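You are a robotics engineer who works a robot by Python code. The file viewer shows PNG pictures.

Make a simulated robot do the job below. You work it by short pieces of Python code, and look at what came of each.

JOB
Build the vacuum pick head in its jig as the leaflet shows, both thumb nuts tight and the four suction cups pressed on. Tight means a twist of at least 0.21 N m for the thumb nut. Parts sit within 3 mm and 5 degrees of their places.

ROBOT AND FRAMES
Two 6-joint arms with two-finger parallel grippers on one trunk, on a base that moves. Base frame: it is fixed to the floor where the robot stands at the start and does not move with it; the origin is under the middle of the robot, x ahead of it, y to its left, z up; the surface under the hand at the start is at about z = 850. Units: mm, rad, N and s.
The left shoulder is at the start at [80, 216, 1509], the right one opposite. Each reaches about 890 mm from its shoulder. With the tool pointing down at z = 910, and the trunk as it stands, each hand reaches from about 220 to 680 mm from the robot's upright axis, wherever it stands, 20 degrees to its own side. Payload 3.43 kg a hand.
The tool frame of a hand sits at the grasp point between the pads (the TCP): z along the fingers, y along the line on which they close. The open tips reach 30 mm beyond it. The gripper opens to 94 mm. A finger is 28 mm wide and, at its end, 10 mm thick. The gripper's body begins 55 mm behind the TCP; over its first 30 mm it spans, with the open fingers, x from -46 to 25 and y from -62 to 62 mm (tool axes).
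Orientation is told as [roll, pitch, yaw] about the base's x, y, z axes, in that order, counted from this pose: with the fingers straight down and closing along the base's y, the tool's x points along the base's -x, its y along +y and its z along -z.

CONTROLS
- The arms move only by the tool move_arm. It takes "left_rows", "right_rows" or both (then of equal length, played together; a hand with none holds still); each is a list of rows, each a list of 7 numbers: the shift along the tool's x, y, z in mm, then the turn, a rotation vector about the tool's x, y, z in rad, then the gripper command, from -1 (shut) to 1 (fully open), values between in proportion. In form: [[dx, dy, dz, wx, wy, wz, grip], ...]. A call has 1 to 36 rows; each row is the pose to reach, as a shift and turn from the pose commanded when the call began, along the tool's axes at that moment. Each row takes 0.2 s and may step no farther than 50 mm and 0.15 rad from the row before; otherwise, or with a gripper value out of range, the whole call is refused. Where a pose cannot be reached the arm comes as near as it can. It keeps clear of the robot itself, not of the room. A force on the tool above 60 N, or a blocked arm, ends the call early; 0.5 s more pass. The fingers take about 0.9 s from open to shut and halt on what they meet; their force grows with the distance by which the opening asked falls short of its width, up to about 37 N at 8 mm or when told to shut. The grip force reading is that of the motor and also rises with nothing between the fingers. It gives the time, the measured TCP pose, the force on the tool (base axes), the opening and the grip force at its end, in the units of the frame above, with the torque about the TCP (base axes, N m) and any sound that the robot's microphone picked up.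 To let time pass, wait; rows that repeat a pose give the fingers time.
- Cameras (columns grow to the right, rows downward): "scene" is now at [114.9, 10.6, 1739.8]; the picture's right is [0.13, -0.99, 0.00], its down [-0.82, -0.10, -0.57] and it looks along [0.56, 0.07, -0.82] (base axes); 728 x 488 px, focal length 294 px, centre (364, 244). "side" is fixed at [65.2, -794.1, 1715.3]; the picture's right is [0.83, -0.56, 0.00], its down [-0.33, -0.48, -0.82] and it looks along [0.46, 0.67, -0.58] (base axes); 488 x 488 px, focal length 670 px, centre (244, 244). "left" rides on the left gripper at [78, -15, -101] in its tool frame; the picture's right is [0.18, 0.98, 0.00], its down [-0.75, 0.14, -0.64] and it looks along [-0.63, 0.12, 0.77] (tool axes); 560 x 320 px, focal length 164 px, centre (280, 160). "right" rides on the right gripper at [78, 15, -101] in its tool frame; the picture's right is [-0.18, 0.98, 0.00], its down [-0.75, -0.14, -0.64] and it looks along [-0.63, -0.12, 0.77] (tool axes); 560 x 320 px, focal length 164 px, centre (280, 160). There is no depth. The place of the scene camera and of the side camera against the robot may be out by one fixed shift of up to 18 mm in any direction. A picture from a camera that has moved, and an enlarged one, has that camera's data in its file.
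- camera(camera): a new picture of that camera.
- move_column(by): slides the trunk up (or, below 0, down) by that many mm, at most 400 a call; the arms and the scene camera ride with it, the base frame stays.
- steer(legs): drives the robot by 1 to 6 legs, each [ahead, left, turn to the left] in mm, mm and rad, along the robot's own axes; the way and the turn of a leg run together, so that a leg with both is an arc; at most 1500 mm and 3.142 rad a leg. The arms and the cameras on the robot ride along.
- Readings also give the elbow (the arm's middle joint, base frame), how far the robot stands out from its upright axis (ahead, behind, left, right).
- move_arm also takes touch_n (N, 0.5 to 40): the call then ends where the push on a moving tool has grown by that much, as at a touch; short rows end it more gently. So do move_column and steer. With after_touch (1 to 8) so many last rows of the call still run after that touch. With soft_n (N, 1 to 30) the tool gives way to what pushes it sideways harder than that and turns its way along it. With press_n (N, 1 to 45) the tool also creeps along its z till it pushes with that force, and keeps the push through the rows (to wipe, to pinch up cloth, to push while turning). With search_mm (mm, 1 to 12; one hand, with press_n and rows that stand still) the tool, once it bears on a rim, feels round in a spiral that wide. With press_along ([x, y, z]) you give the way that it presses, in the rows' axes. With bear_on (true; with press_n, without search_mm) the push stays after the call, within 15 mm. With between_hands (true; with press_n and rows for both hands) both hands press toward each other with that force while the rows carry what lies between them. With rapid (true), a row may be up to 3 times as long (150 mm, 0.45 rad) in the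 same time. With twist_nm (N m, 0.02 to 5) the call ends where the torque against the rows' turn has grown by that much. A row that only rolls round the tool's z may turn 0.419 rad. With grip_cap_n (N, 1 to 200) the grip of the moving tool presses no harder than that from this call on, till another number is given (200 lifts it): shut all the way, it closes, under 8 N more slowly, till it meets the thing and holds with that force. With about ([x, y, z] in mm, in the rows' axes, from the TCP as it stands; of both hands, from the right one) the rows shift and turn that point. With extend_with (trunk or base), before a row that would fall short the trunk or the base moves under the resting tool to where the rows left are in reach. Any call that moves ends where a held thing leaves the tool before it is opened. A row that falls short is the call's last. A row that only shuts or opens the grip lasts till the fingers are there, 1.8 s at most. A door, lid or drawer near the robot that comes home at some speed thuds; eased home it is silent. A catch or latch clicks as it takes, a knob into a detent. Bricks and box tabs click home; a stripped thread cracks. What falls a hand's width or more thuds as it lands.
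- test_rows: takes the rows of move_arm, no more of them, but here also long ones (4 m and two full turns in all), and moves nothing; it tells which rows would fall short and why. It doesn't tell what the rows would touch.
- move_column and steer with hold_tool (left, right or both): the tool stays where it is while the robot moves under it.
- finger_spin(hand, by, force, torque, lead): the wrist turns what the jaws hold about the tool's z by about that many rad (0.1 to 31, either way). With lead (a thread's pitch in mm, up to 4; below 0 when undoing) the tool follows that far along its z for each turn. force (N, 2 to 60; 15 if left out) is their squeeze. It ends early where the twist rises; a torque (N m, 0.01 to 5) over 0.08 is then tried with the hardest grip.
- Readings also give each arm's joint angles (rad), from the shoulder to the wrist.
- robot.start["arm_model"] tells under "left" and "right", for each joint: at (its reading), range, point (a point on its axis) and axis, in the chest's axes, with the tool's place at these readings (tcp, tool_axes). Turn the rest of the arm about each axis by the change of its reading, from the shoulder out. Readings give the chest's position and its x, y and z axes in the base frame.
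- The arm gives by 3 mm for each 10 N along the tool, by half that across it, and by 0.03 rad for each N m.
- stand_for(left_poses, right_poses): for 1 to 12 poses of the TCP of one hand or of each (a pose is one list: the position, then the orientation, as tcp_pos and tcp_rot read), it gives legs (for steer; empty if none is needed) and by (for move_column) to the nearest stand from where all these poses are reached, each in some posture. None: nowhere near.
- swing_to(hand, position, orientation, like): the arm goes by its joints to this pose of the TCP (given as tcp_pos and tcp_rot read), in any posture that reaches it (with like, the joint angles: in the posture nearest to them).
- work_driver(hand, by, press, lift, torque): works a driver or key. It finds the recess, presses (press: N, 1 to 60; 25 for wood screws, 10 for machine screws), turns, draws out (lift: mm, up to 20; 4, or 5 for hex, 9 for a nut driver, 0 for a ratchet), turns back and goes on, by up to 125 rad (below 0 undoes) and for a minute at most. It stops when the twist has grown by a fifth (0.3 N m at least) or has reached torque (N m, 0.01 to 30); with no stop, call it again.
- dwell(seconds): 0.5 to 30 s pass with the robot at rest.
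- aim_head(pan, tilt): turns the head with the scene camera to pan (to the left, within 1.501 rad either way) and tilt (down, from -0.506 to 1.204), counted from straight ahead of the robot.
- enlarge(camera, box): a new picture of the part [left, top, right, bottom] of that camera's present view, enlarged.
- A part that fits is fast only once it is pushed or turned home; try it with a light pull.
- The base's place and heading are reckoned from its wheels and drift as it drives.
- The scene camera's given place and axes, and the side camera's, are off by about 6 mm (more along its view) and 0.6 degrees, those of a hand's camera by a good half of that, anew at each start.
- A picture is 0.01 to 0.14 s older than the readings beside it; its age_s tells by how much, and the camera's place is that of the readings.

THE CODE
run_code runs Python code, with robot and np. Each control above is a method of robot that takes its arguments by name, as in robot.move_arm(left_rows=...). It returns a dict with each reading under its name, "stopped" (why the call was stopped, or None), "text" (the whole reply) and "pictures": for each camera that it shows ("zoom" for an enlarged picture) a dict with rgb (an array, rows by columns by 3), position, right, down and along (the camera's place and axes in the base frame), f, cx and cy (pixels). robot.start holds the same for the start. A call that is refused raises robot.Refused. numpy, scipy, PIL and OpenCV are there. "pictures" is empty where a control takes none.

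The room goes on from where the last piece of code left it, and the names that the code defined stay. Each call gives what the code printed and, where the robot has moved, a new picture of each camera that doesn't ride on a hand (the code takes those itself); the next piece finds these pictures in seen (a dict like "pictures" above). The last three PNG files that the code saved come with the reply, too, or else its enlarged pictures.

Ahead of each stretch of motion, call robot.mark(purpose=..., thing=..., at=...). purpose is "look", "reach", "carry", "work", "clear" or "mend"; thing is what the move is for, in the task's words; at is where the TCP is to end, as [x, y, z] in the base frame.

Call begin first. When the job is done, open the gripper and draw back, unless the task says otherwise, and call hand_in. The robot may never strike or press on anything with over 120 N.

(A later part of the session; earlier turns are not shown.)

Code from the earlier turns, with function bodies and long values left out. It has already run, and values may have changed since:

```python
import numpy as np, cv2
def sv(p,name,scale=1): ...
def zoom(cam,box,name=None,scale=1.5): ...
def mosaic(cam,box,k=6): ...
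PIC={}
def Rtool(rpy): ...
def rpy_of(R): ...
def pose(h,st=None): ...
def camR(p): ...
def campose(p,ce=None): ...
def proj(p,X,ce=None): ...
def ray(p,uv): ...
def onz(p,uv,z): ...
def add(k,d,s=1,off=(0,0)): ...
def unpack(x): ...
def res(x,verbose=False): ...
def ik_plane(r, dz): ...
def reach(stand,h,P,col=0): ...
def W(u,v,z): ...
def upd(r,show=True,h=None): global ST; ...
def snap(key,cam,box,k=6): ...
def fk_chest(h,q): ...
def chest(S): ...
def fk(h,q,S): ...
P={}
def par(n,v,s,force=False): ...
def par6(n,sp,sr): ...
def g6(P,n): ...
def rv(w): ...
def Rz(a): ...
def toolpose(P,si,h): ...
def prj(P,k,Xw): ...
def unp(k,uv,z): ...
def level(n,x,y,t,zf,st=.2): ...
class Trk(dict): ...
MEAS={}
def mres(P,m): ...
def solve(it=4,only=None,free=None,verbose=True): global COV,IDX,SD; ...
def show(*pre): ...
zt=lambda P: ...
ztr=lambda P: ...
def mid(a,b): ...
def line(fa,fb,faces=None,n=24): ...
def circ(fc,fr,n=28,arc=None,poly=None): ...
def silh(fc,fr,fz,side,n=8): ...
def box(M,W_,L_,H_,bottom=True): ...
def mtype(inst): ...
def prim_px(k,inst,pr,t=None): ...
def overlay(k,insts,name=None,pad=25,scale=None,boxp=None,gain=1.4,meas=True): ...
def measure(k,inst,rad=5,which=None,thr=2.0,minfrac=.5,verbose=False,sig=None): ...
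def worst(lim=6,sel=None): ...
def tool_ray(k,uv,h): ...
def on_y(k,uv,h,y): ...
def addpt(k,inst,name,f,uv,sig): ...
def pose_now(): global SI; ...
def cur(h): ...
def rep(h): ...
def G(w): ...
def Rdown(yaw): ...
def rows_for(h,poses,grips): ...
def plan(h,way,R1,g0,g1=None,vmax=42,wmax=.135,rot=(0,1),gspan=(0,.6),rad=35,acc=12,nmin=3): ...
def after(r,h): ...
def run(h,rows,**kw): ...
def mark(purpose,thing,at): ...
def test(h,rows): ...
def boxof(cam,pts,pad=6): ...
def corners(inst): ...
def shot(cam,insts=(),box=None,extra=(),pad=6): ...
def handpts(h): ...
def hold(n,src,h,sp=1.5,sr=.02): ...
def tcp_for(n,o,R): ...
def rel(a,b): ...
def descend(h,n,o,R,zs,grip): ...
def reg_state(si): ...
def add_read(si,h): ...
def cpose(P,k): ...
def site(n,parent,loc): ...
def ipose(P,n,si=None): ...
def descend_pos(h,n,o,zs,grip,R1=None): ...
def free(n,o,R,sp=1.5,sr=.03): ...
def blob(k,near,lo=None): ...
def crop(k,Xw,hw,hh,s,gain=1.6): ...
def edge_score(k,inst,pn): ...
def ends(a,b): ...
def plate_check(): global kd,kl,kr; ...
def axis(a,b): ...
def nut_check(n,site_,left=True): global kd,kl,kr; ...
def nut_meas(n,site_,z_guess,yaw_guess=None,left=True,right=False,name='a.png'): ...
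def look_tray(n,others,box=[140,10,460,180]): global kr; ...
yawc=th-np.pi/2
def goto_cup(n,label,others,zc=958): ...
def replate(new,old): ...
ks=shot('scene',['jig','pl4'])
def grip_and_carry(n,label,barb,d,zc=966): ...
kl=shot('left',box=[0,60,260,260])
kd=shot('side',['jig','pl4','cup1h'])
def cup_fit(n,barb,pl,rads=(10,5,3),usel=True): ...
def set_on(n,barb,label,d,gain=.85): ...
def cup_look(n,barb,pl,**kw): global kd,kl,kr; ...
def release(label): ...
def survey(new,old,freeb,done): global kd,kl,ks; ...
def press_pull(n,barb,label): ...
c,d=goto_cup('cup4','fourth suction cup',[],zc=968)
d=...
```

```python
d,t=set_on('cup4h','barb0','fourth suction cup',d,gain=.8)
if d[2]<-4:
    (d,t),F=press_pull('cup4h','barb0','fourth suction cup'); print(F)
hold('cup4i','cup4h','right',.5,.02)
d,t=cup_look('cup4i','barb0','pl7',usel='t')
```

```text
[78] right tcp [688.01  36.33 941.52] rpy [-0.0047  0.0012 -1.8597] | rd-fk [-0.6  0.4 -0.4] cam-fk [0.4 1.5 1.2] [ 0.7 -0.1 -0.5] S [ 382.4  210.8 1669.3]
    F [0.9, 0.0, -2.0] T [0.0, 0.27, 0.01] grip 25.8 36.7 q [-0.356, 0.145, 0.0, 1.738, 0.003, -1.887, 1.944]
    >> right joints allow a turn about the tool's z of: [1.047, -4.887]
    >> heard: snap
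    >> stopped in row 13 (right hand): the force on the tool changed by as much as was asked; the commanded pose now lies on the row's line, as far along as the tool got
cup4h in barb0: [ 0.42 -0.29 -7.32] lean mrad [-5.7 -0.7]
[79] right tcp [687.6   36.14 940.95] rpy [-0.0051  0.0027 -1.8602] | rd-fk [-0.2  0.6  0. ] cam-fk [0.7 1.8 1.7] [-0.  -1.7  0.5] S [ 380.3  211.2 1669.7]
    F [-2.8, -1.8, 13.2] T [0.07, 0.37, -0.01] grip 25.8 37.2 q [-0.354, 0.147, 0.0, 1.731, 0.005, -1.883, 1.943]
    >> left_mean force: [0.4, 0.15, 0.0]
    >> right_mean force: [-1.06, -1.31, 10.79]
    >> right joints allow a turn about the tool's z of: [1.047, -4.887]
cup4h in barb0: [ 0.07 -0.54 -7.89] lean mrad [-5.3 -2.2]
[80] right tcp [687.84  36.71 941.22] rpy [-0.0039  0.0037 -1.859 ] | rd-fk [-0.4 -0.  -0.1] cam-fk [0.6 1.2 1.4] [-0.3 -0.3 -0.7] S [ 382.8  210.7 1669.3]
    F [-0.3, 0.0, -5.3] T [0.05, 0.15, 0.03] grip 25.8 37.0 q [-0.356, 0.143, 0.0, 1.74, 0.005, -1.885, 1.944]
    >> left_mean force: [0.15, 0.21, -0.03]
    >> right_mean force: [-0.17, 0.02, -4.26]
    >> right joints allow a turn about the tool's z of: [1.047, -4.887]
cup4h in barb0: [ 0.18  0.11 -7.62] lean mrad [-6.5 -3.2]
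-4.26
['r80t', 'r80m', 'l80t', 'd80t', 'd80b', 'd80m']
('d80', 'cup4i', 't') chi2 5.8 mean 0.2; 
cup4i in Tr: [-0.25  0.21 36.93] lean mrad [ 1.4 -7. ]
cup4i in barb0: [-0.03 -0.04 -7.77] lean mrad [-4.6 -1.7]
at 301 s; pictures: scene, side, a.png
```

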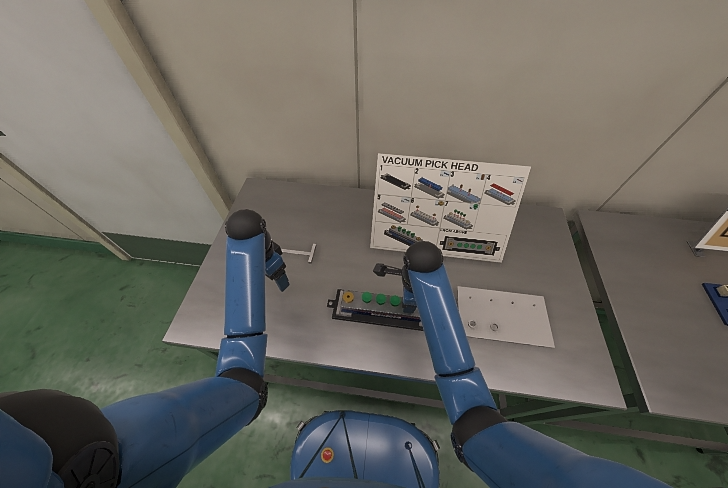

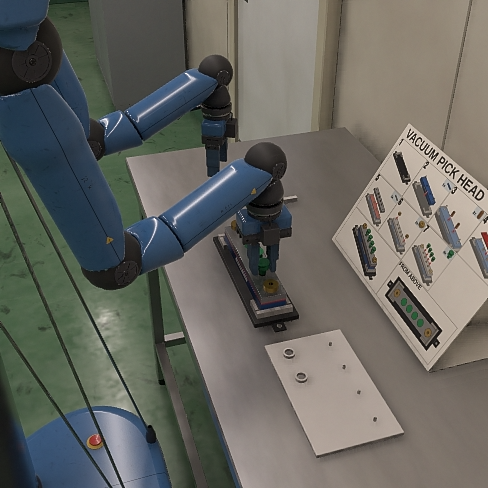

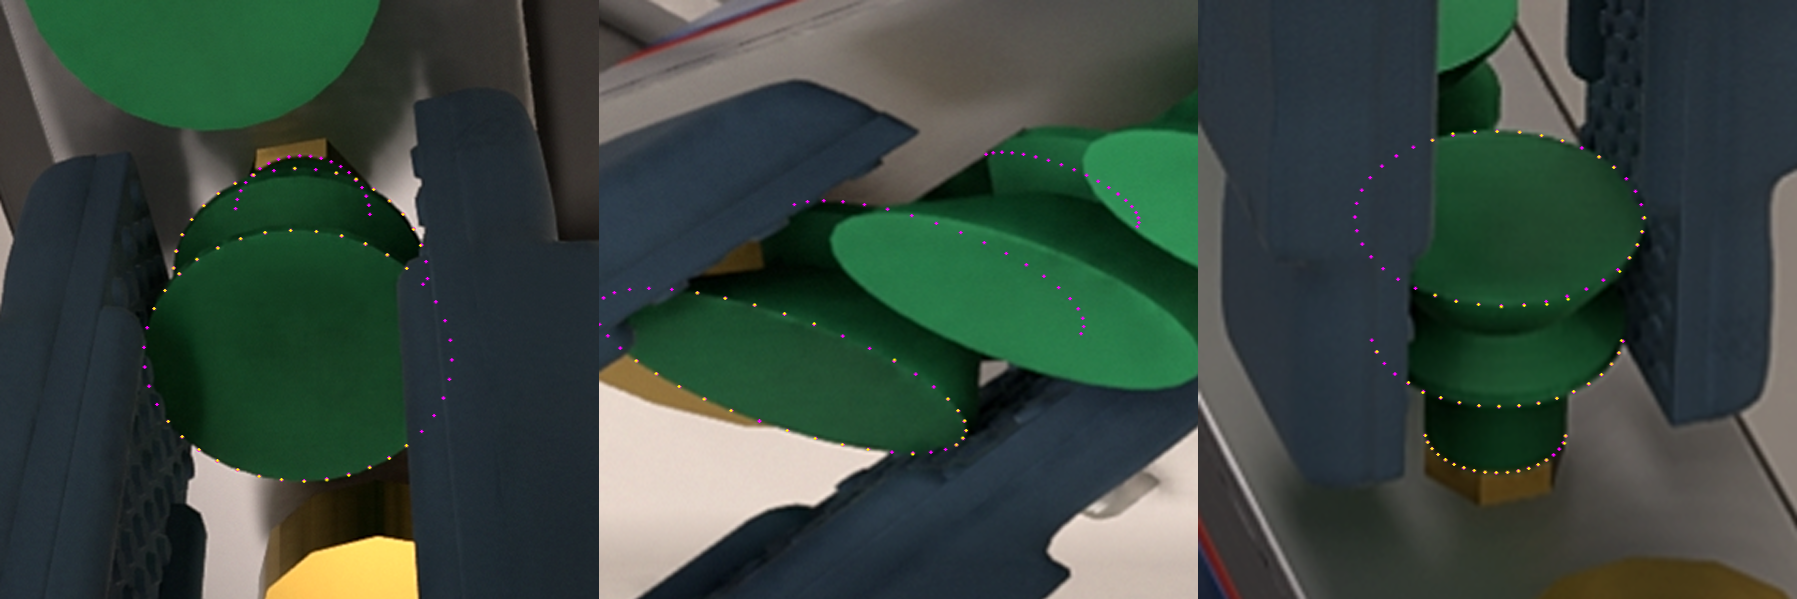

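```python
park=W(680,-40,985); mark('clear','vacuum pick head',park)
r=run('right',[[0,0,0,0,0,0,G(50)]]); p0,_=cur('right')
rows=plan('right',[np.r_[p0[:2],975],park],Rdown(yawc),G(50),1,rad=22,acc=10)
r=run('right',rows)
survey('pl8','pl7','8',{'cup101':'barb3','cup102':'barb2','cup103':'barb1','cup104':'barb0'})
for n,old in(('nut1c','nut1b'),('nut2c','nut2b')):
    o,R=ipose(P,old); free(n,o,R,[.8,.8,1],[.02,.02,.3])
    for rad in(5,3):
        for k in(kl,ks,kd): measure(k,n,rad if k==kl else 3,'h|o',minfrac=.45)
        solve(2,verbose=False)
    axis(n,'pl8'); print('turn since tightening, deg',np.degrees(P[n+'.5']).round(1))
kr=shot('right',box=[100,0,480,200])
sv(np.clip(PIC[ks]['rgb']*1.4,0,255).astype(np.uint8),'a.png',2); sv(np.clip(PIC[kl]['rgb']*1.3,0,255).astype(np.uint8)[::-1,::-1],'b.png'); overlay(kr,['ring1','ring2'],'c.png',pad=200)
```

```text
[81] right tcp [686.57  36.77 940.87] rpy [-0.0032  0.0037 -1.8591] | rd-fk [1.2 0.6 1.2] cam-fk [1.5 0.4 1.9] [ 0.6 -0.   0.5] S [ 381.6  211.  1669.5]
    F [0.6, 0.0, -0.3] T [0.01, -0.04, 0.01] grip 49.6 0.1 q [-0.356, 0.141, 0.0, 1.74, 0.005, -1.883, 1.944]
    >> left_mean force: [0.05, 0.13, 0.04]
    >> right_mean force: [1.12, 0.04, -0.8]
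    >> right joints allow a turn about the tool's z of: [1.047, -4.887]
[82] right tcp [ 640.9  -232.98  988.39] rpy [ 0.0035 -0.0029 -1.8594] | rd-fk [0.9 1.1 0. ] cam-fk [0.8 1.1 0.8] [-1.1  0.1 -0.5] S [ 382.1  210.9 1669.4]
    F [-0.2, -0.5, -0.4] T [0.04, 0.01, 0.01] grip 93.8 0.1 q [0.314, 0.234, 0.0, 1.77, -0.002, -2.0, 1.272]
    >> right joints allow a turn about the tool's z of: [1.571, -4.189]

pl8 in jig: [ 0.5  -0.74 36.7 ] mrad [0.5 0.7 0.1]
   at left stud [ 0.49 -0.74 36.75] at right stud [ 0.52 -0.74 36.65]
cup101 in barb3: [ 0.2  -0.02 -7.73] lean mrad [-0.7  2.2]
cup102 in barb2: [ 0.21 -0.01 -7.75] lean mrad [-0.8  2.7]
cup103 in barb1: [ 0.18 -0.   -7.78] lean mrad [-0.2  2.6]
cup104 in barb0: [ 0.21  0.04 -7.82] lean mrad [-1.7  1.4]
nut1c in pl8: [ -0.05 108.23  14.29] lean mrad [0.3 0.9]
turn since tightening, deg 0.1
nut2c in pl8: [  -0.2  -107.79   14.29] lean mrad [-0.9  0.6]
turn since tightening, deg 0.3
at 305 s; pictures: scene, side, a.png, b.png, c.png
```

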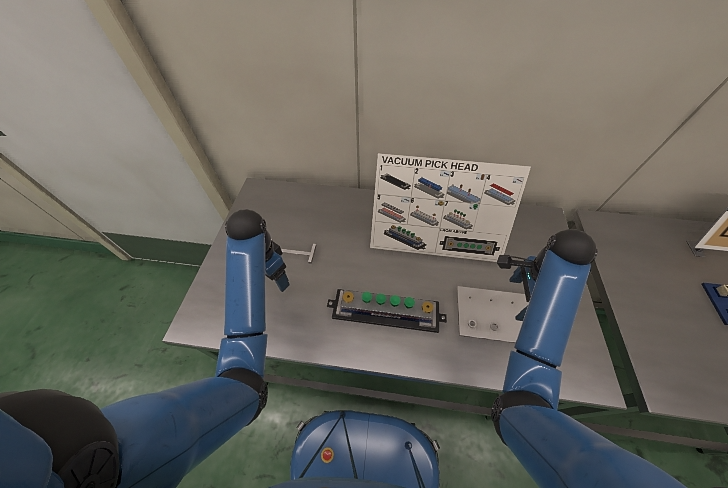

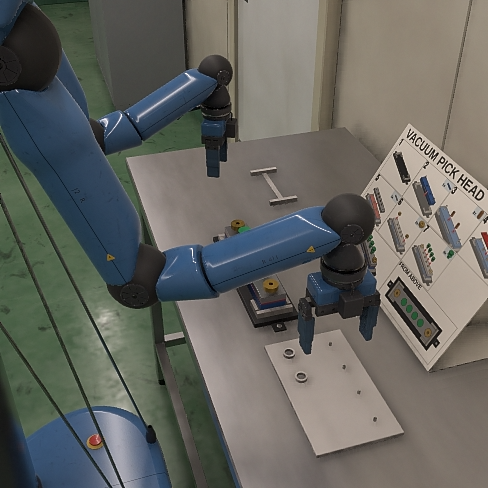

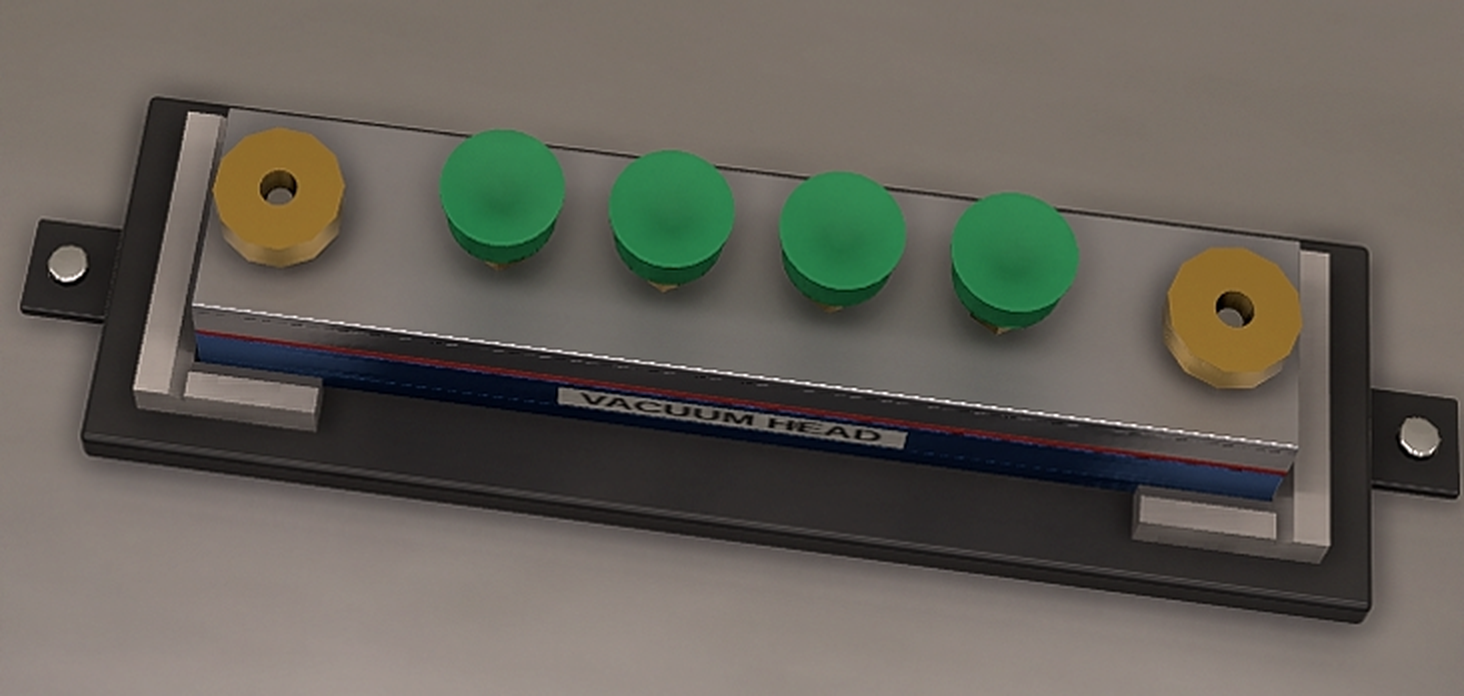

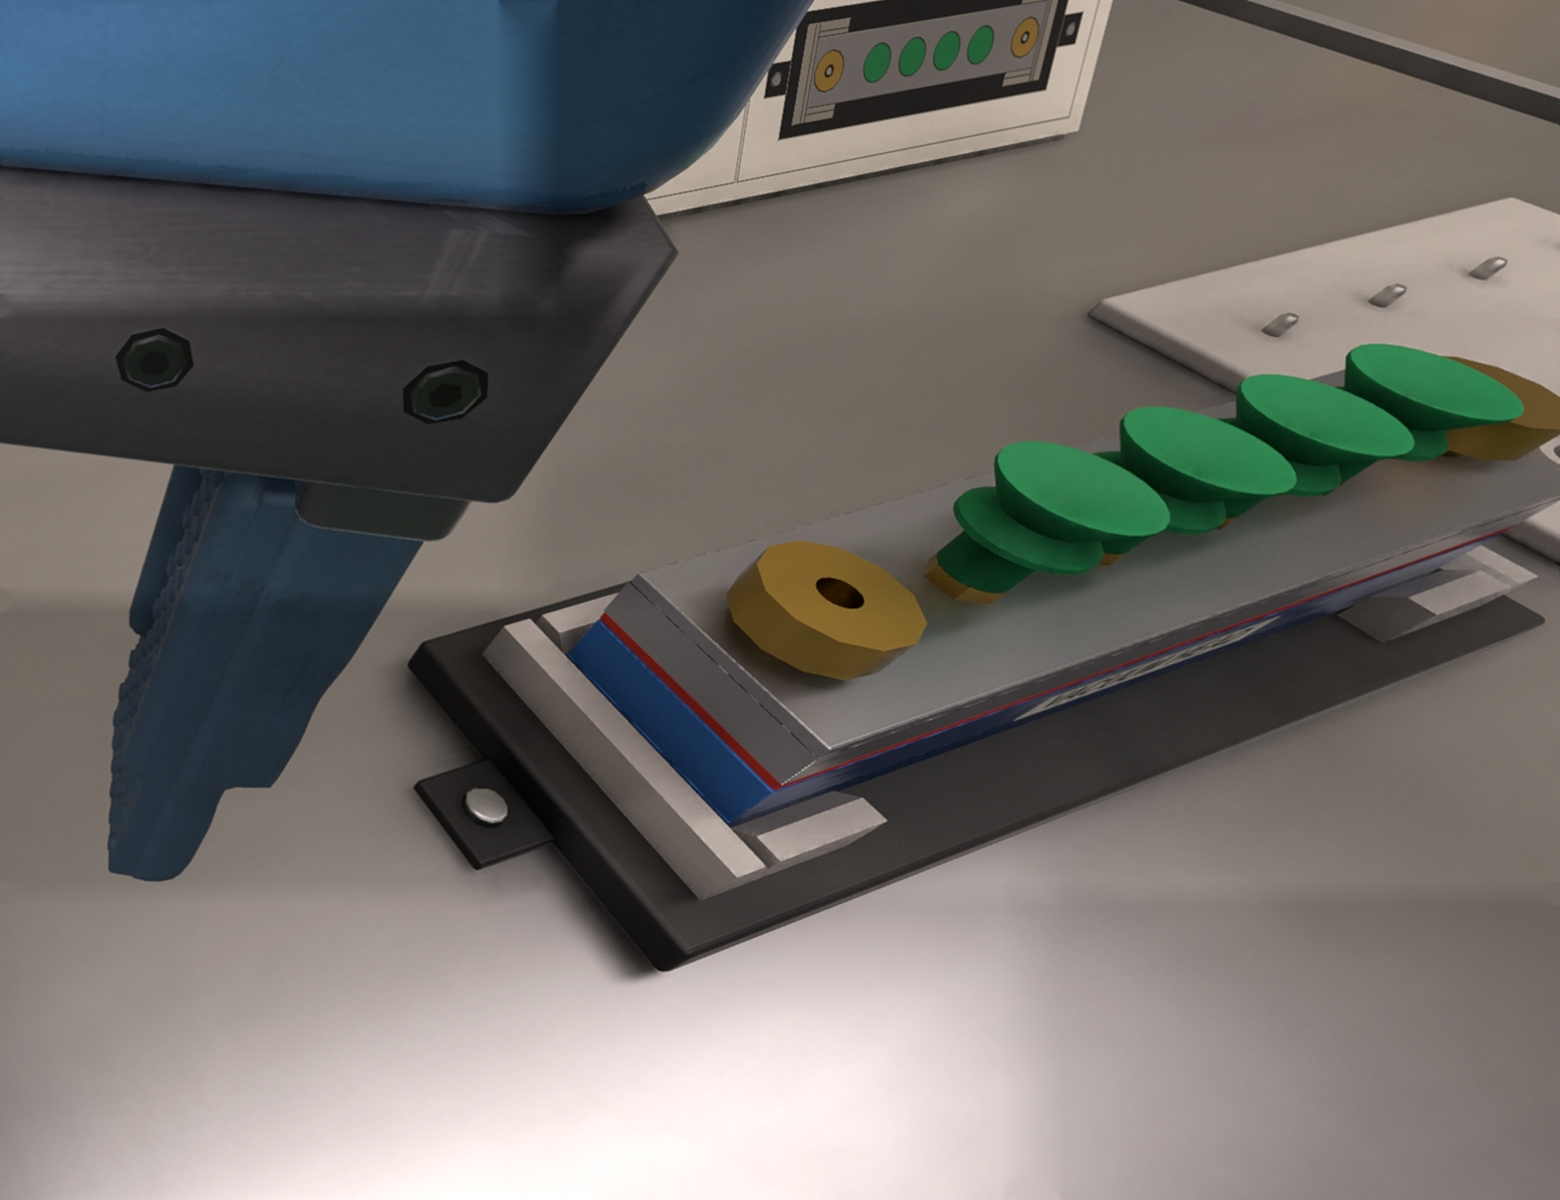

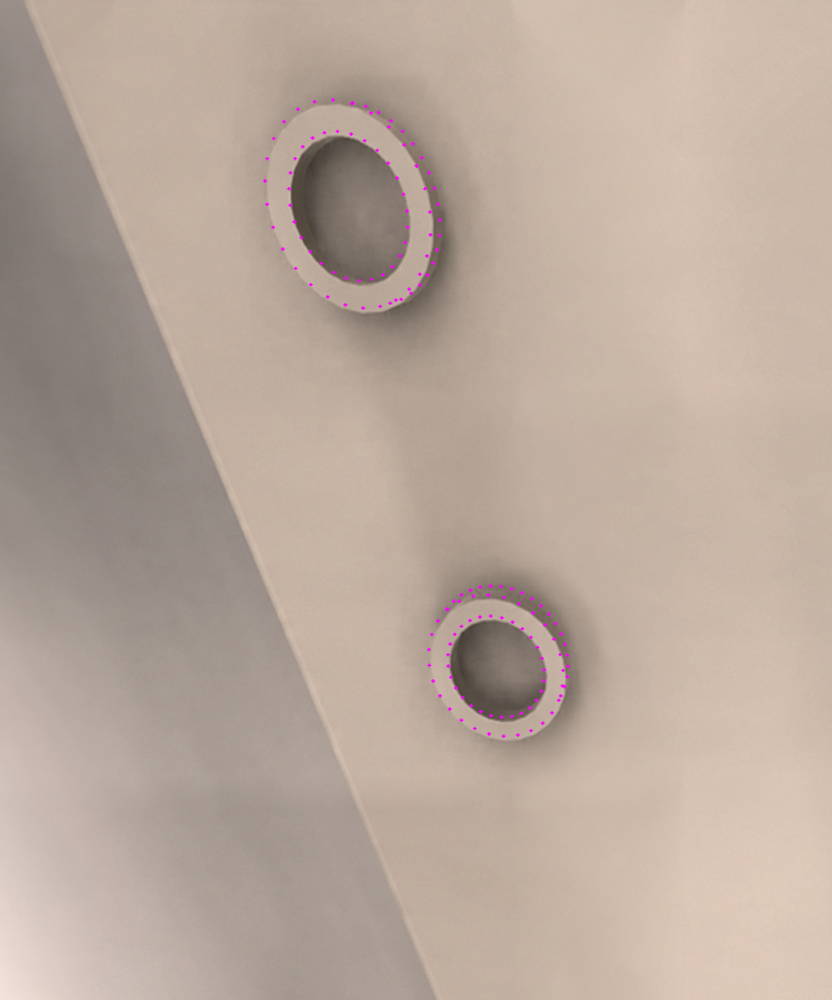

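Request:
hand_in()

```text
Handed in.
```

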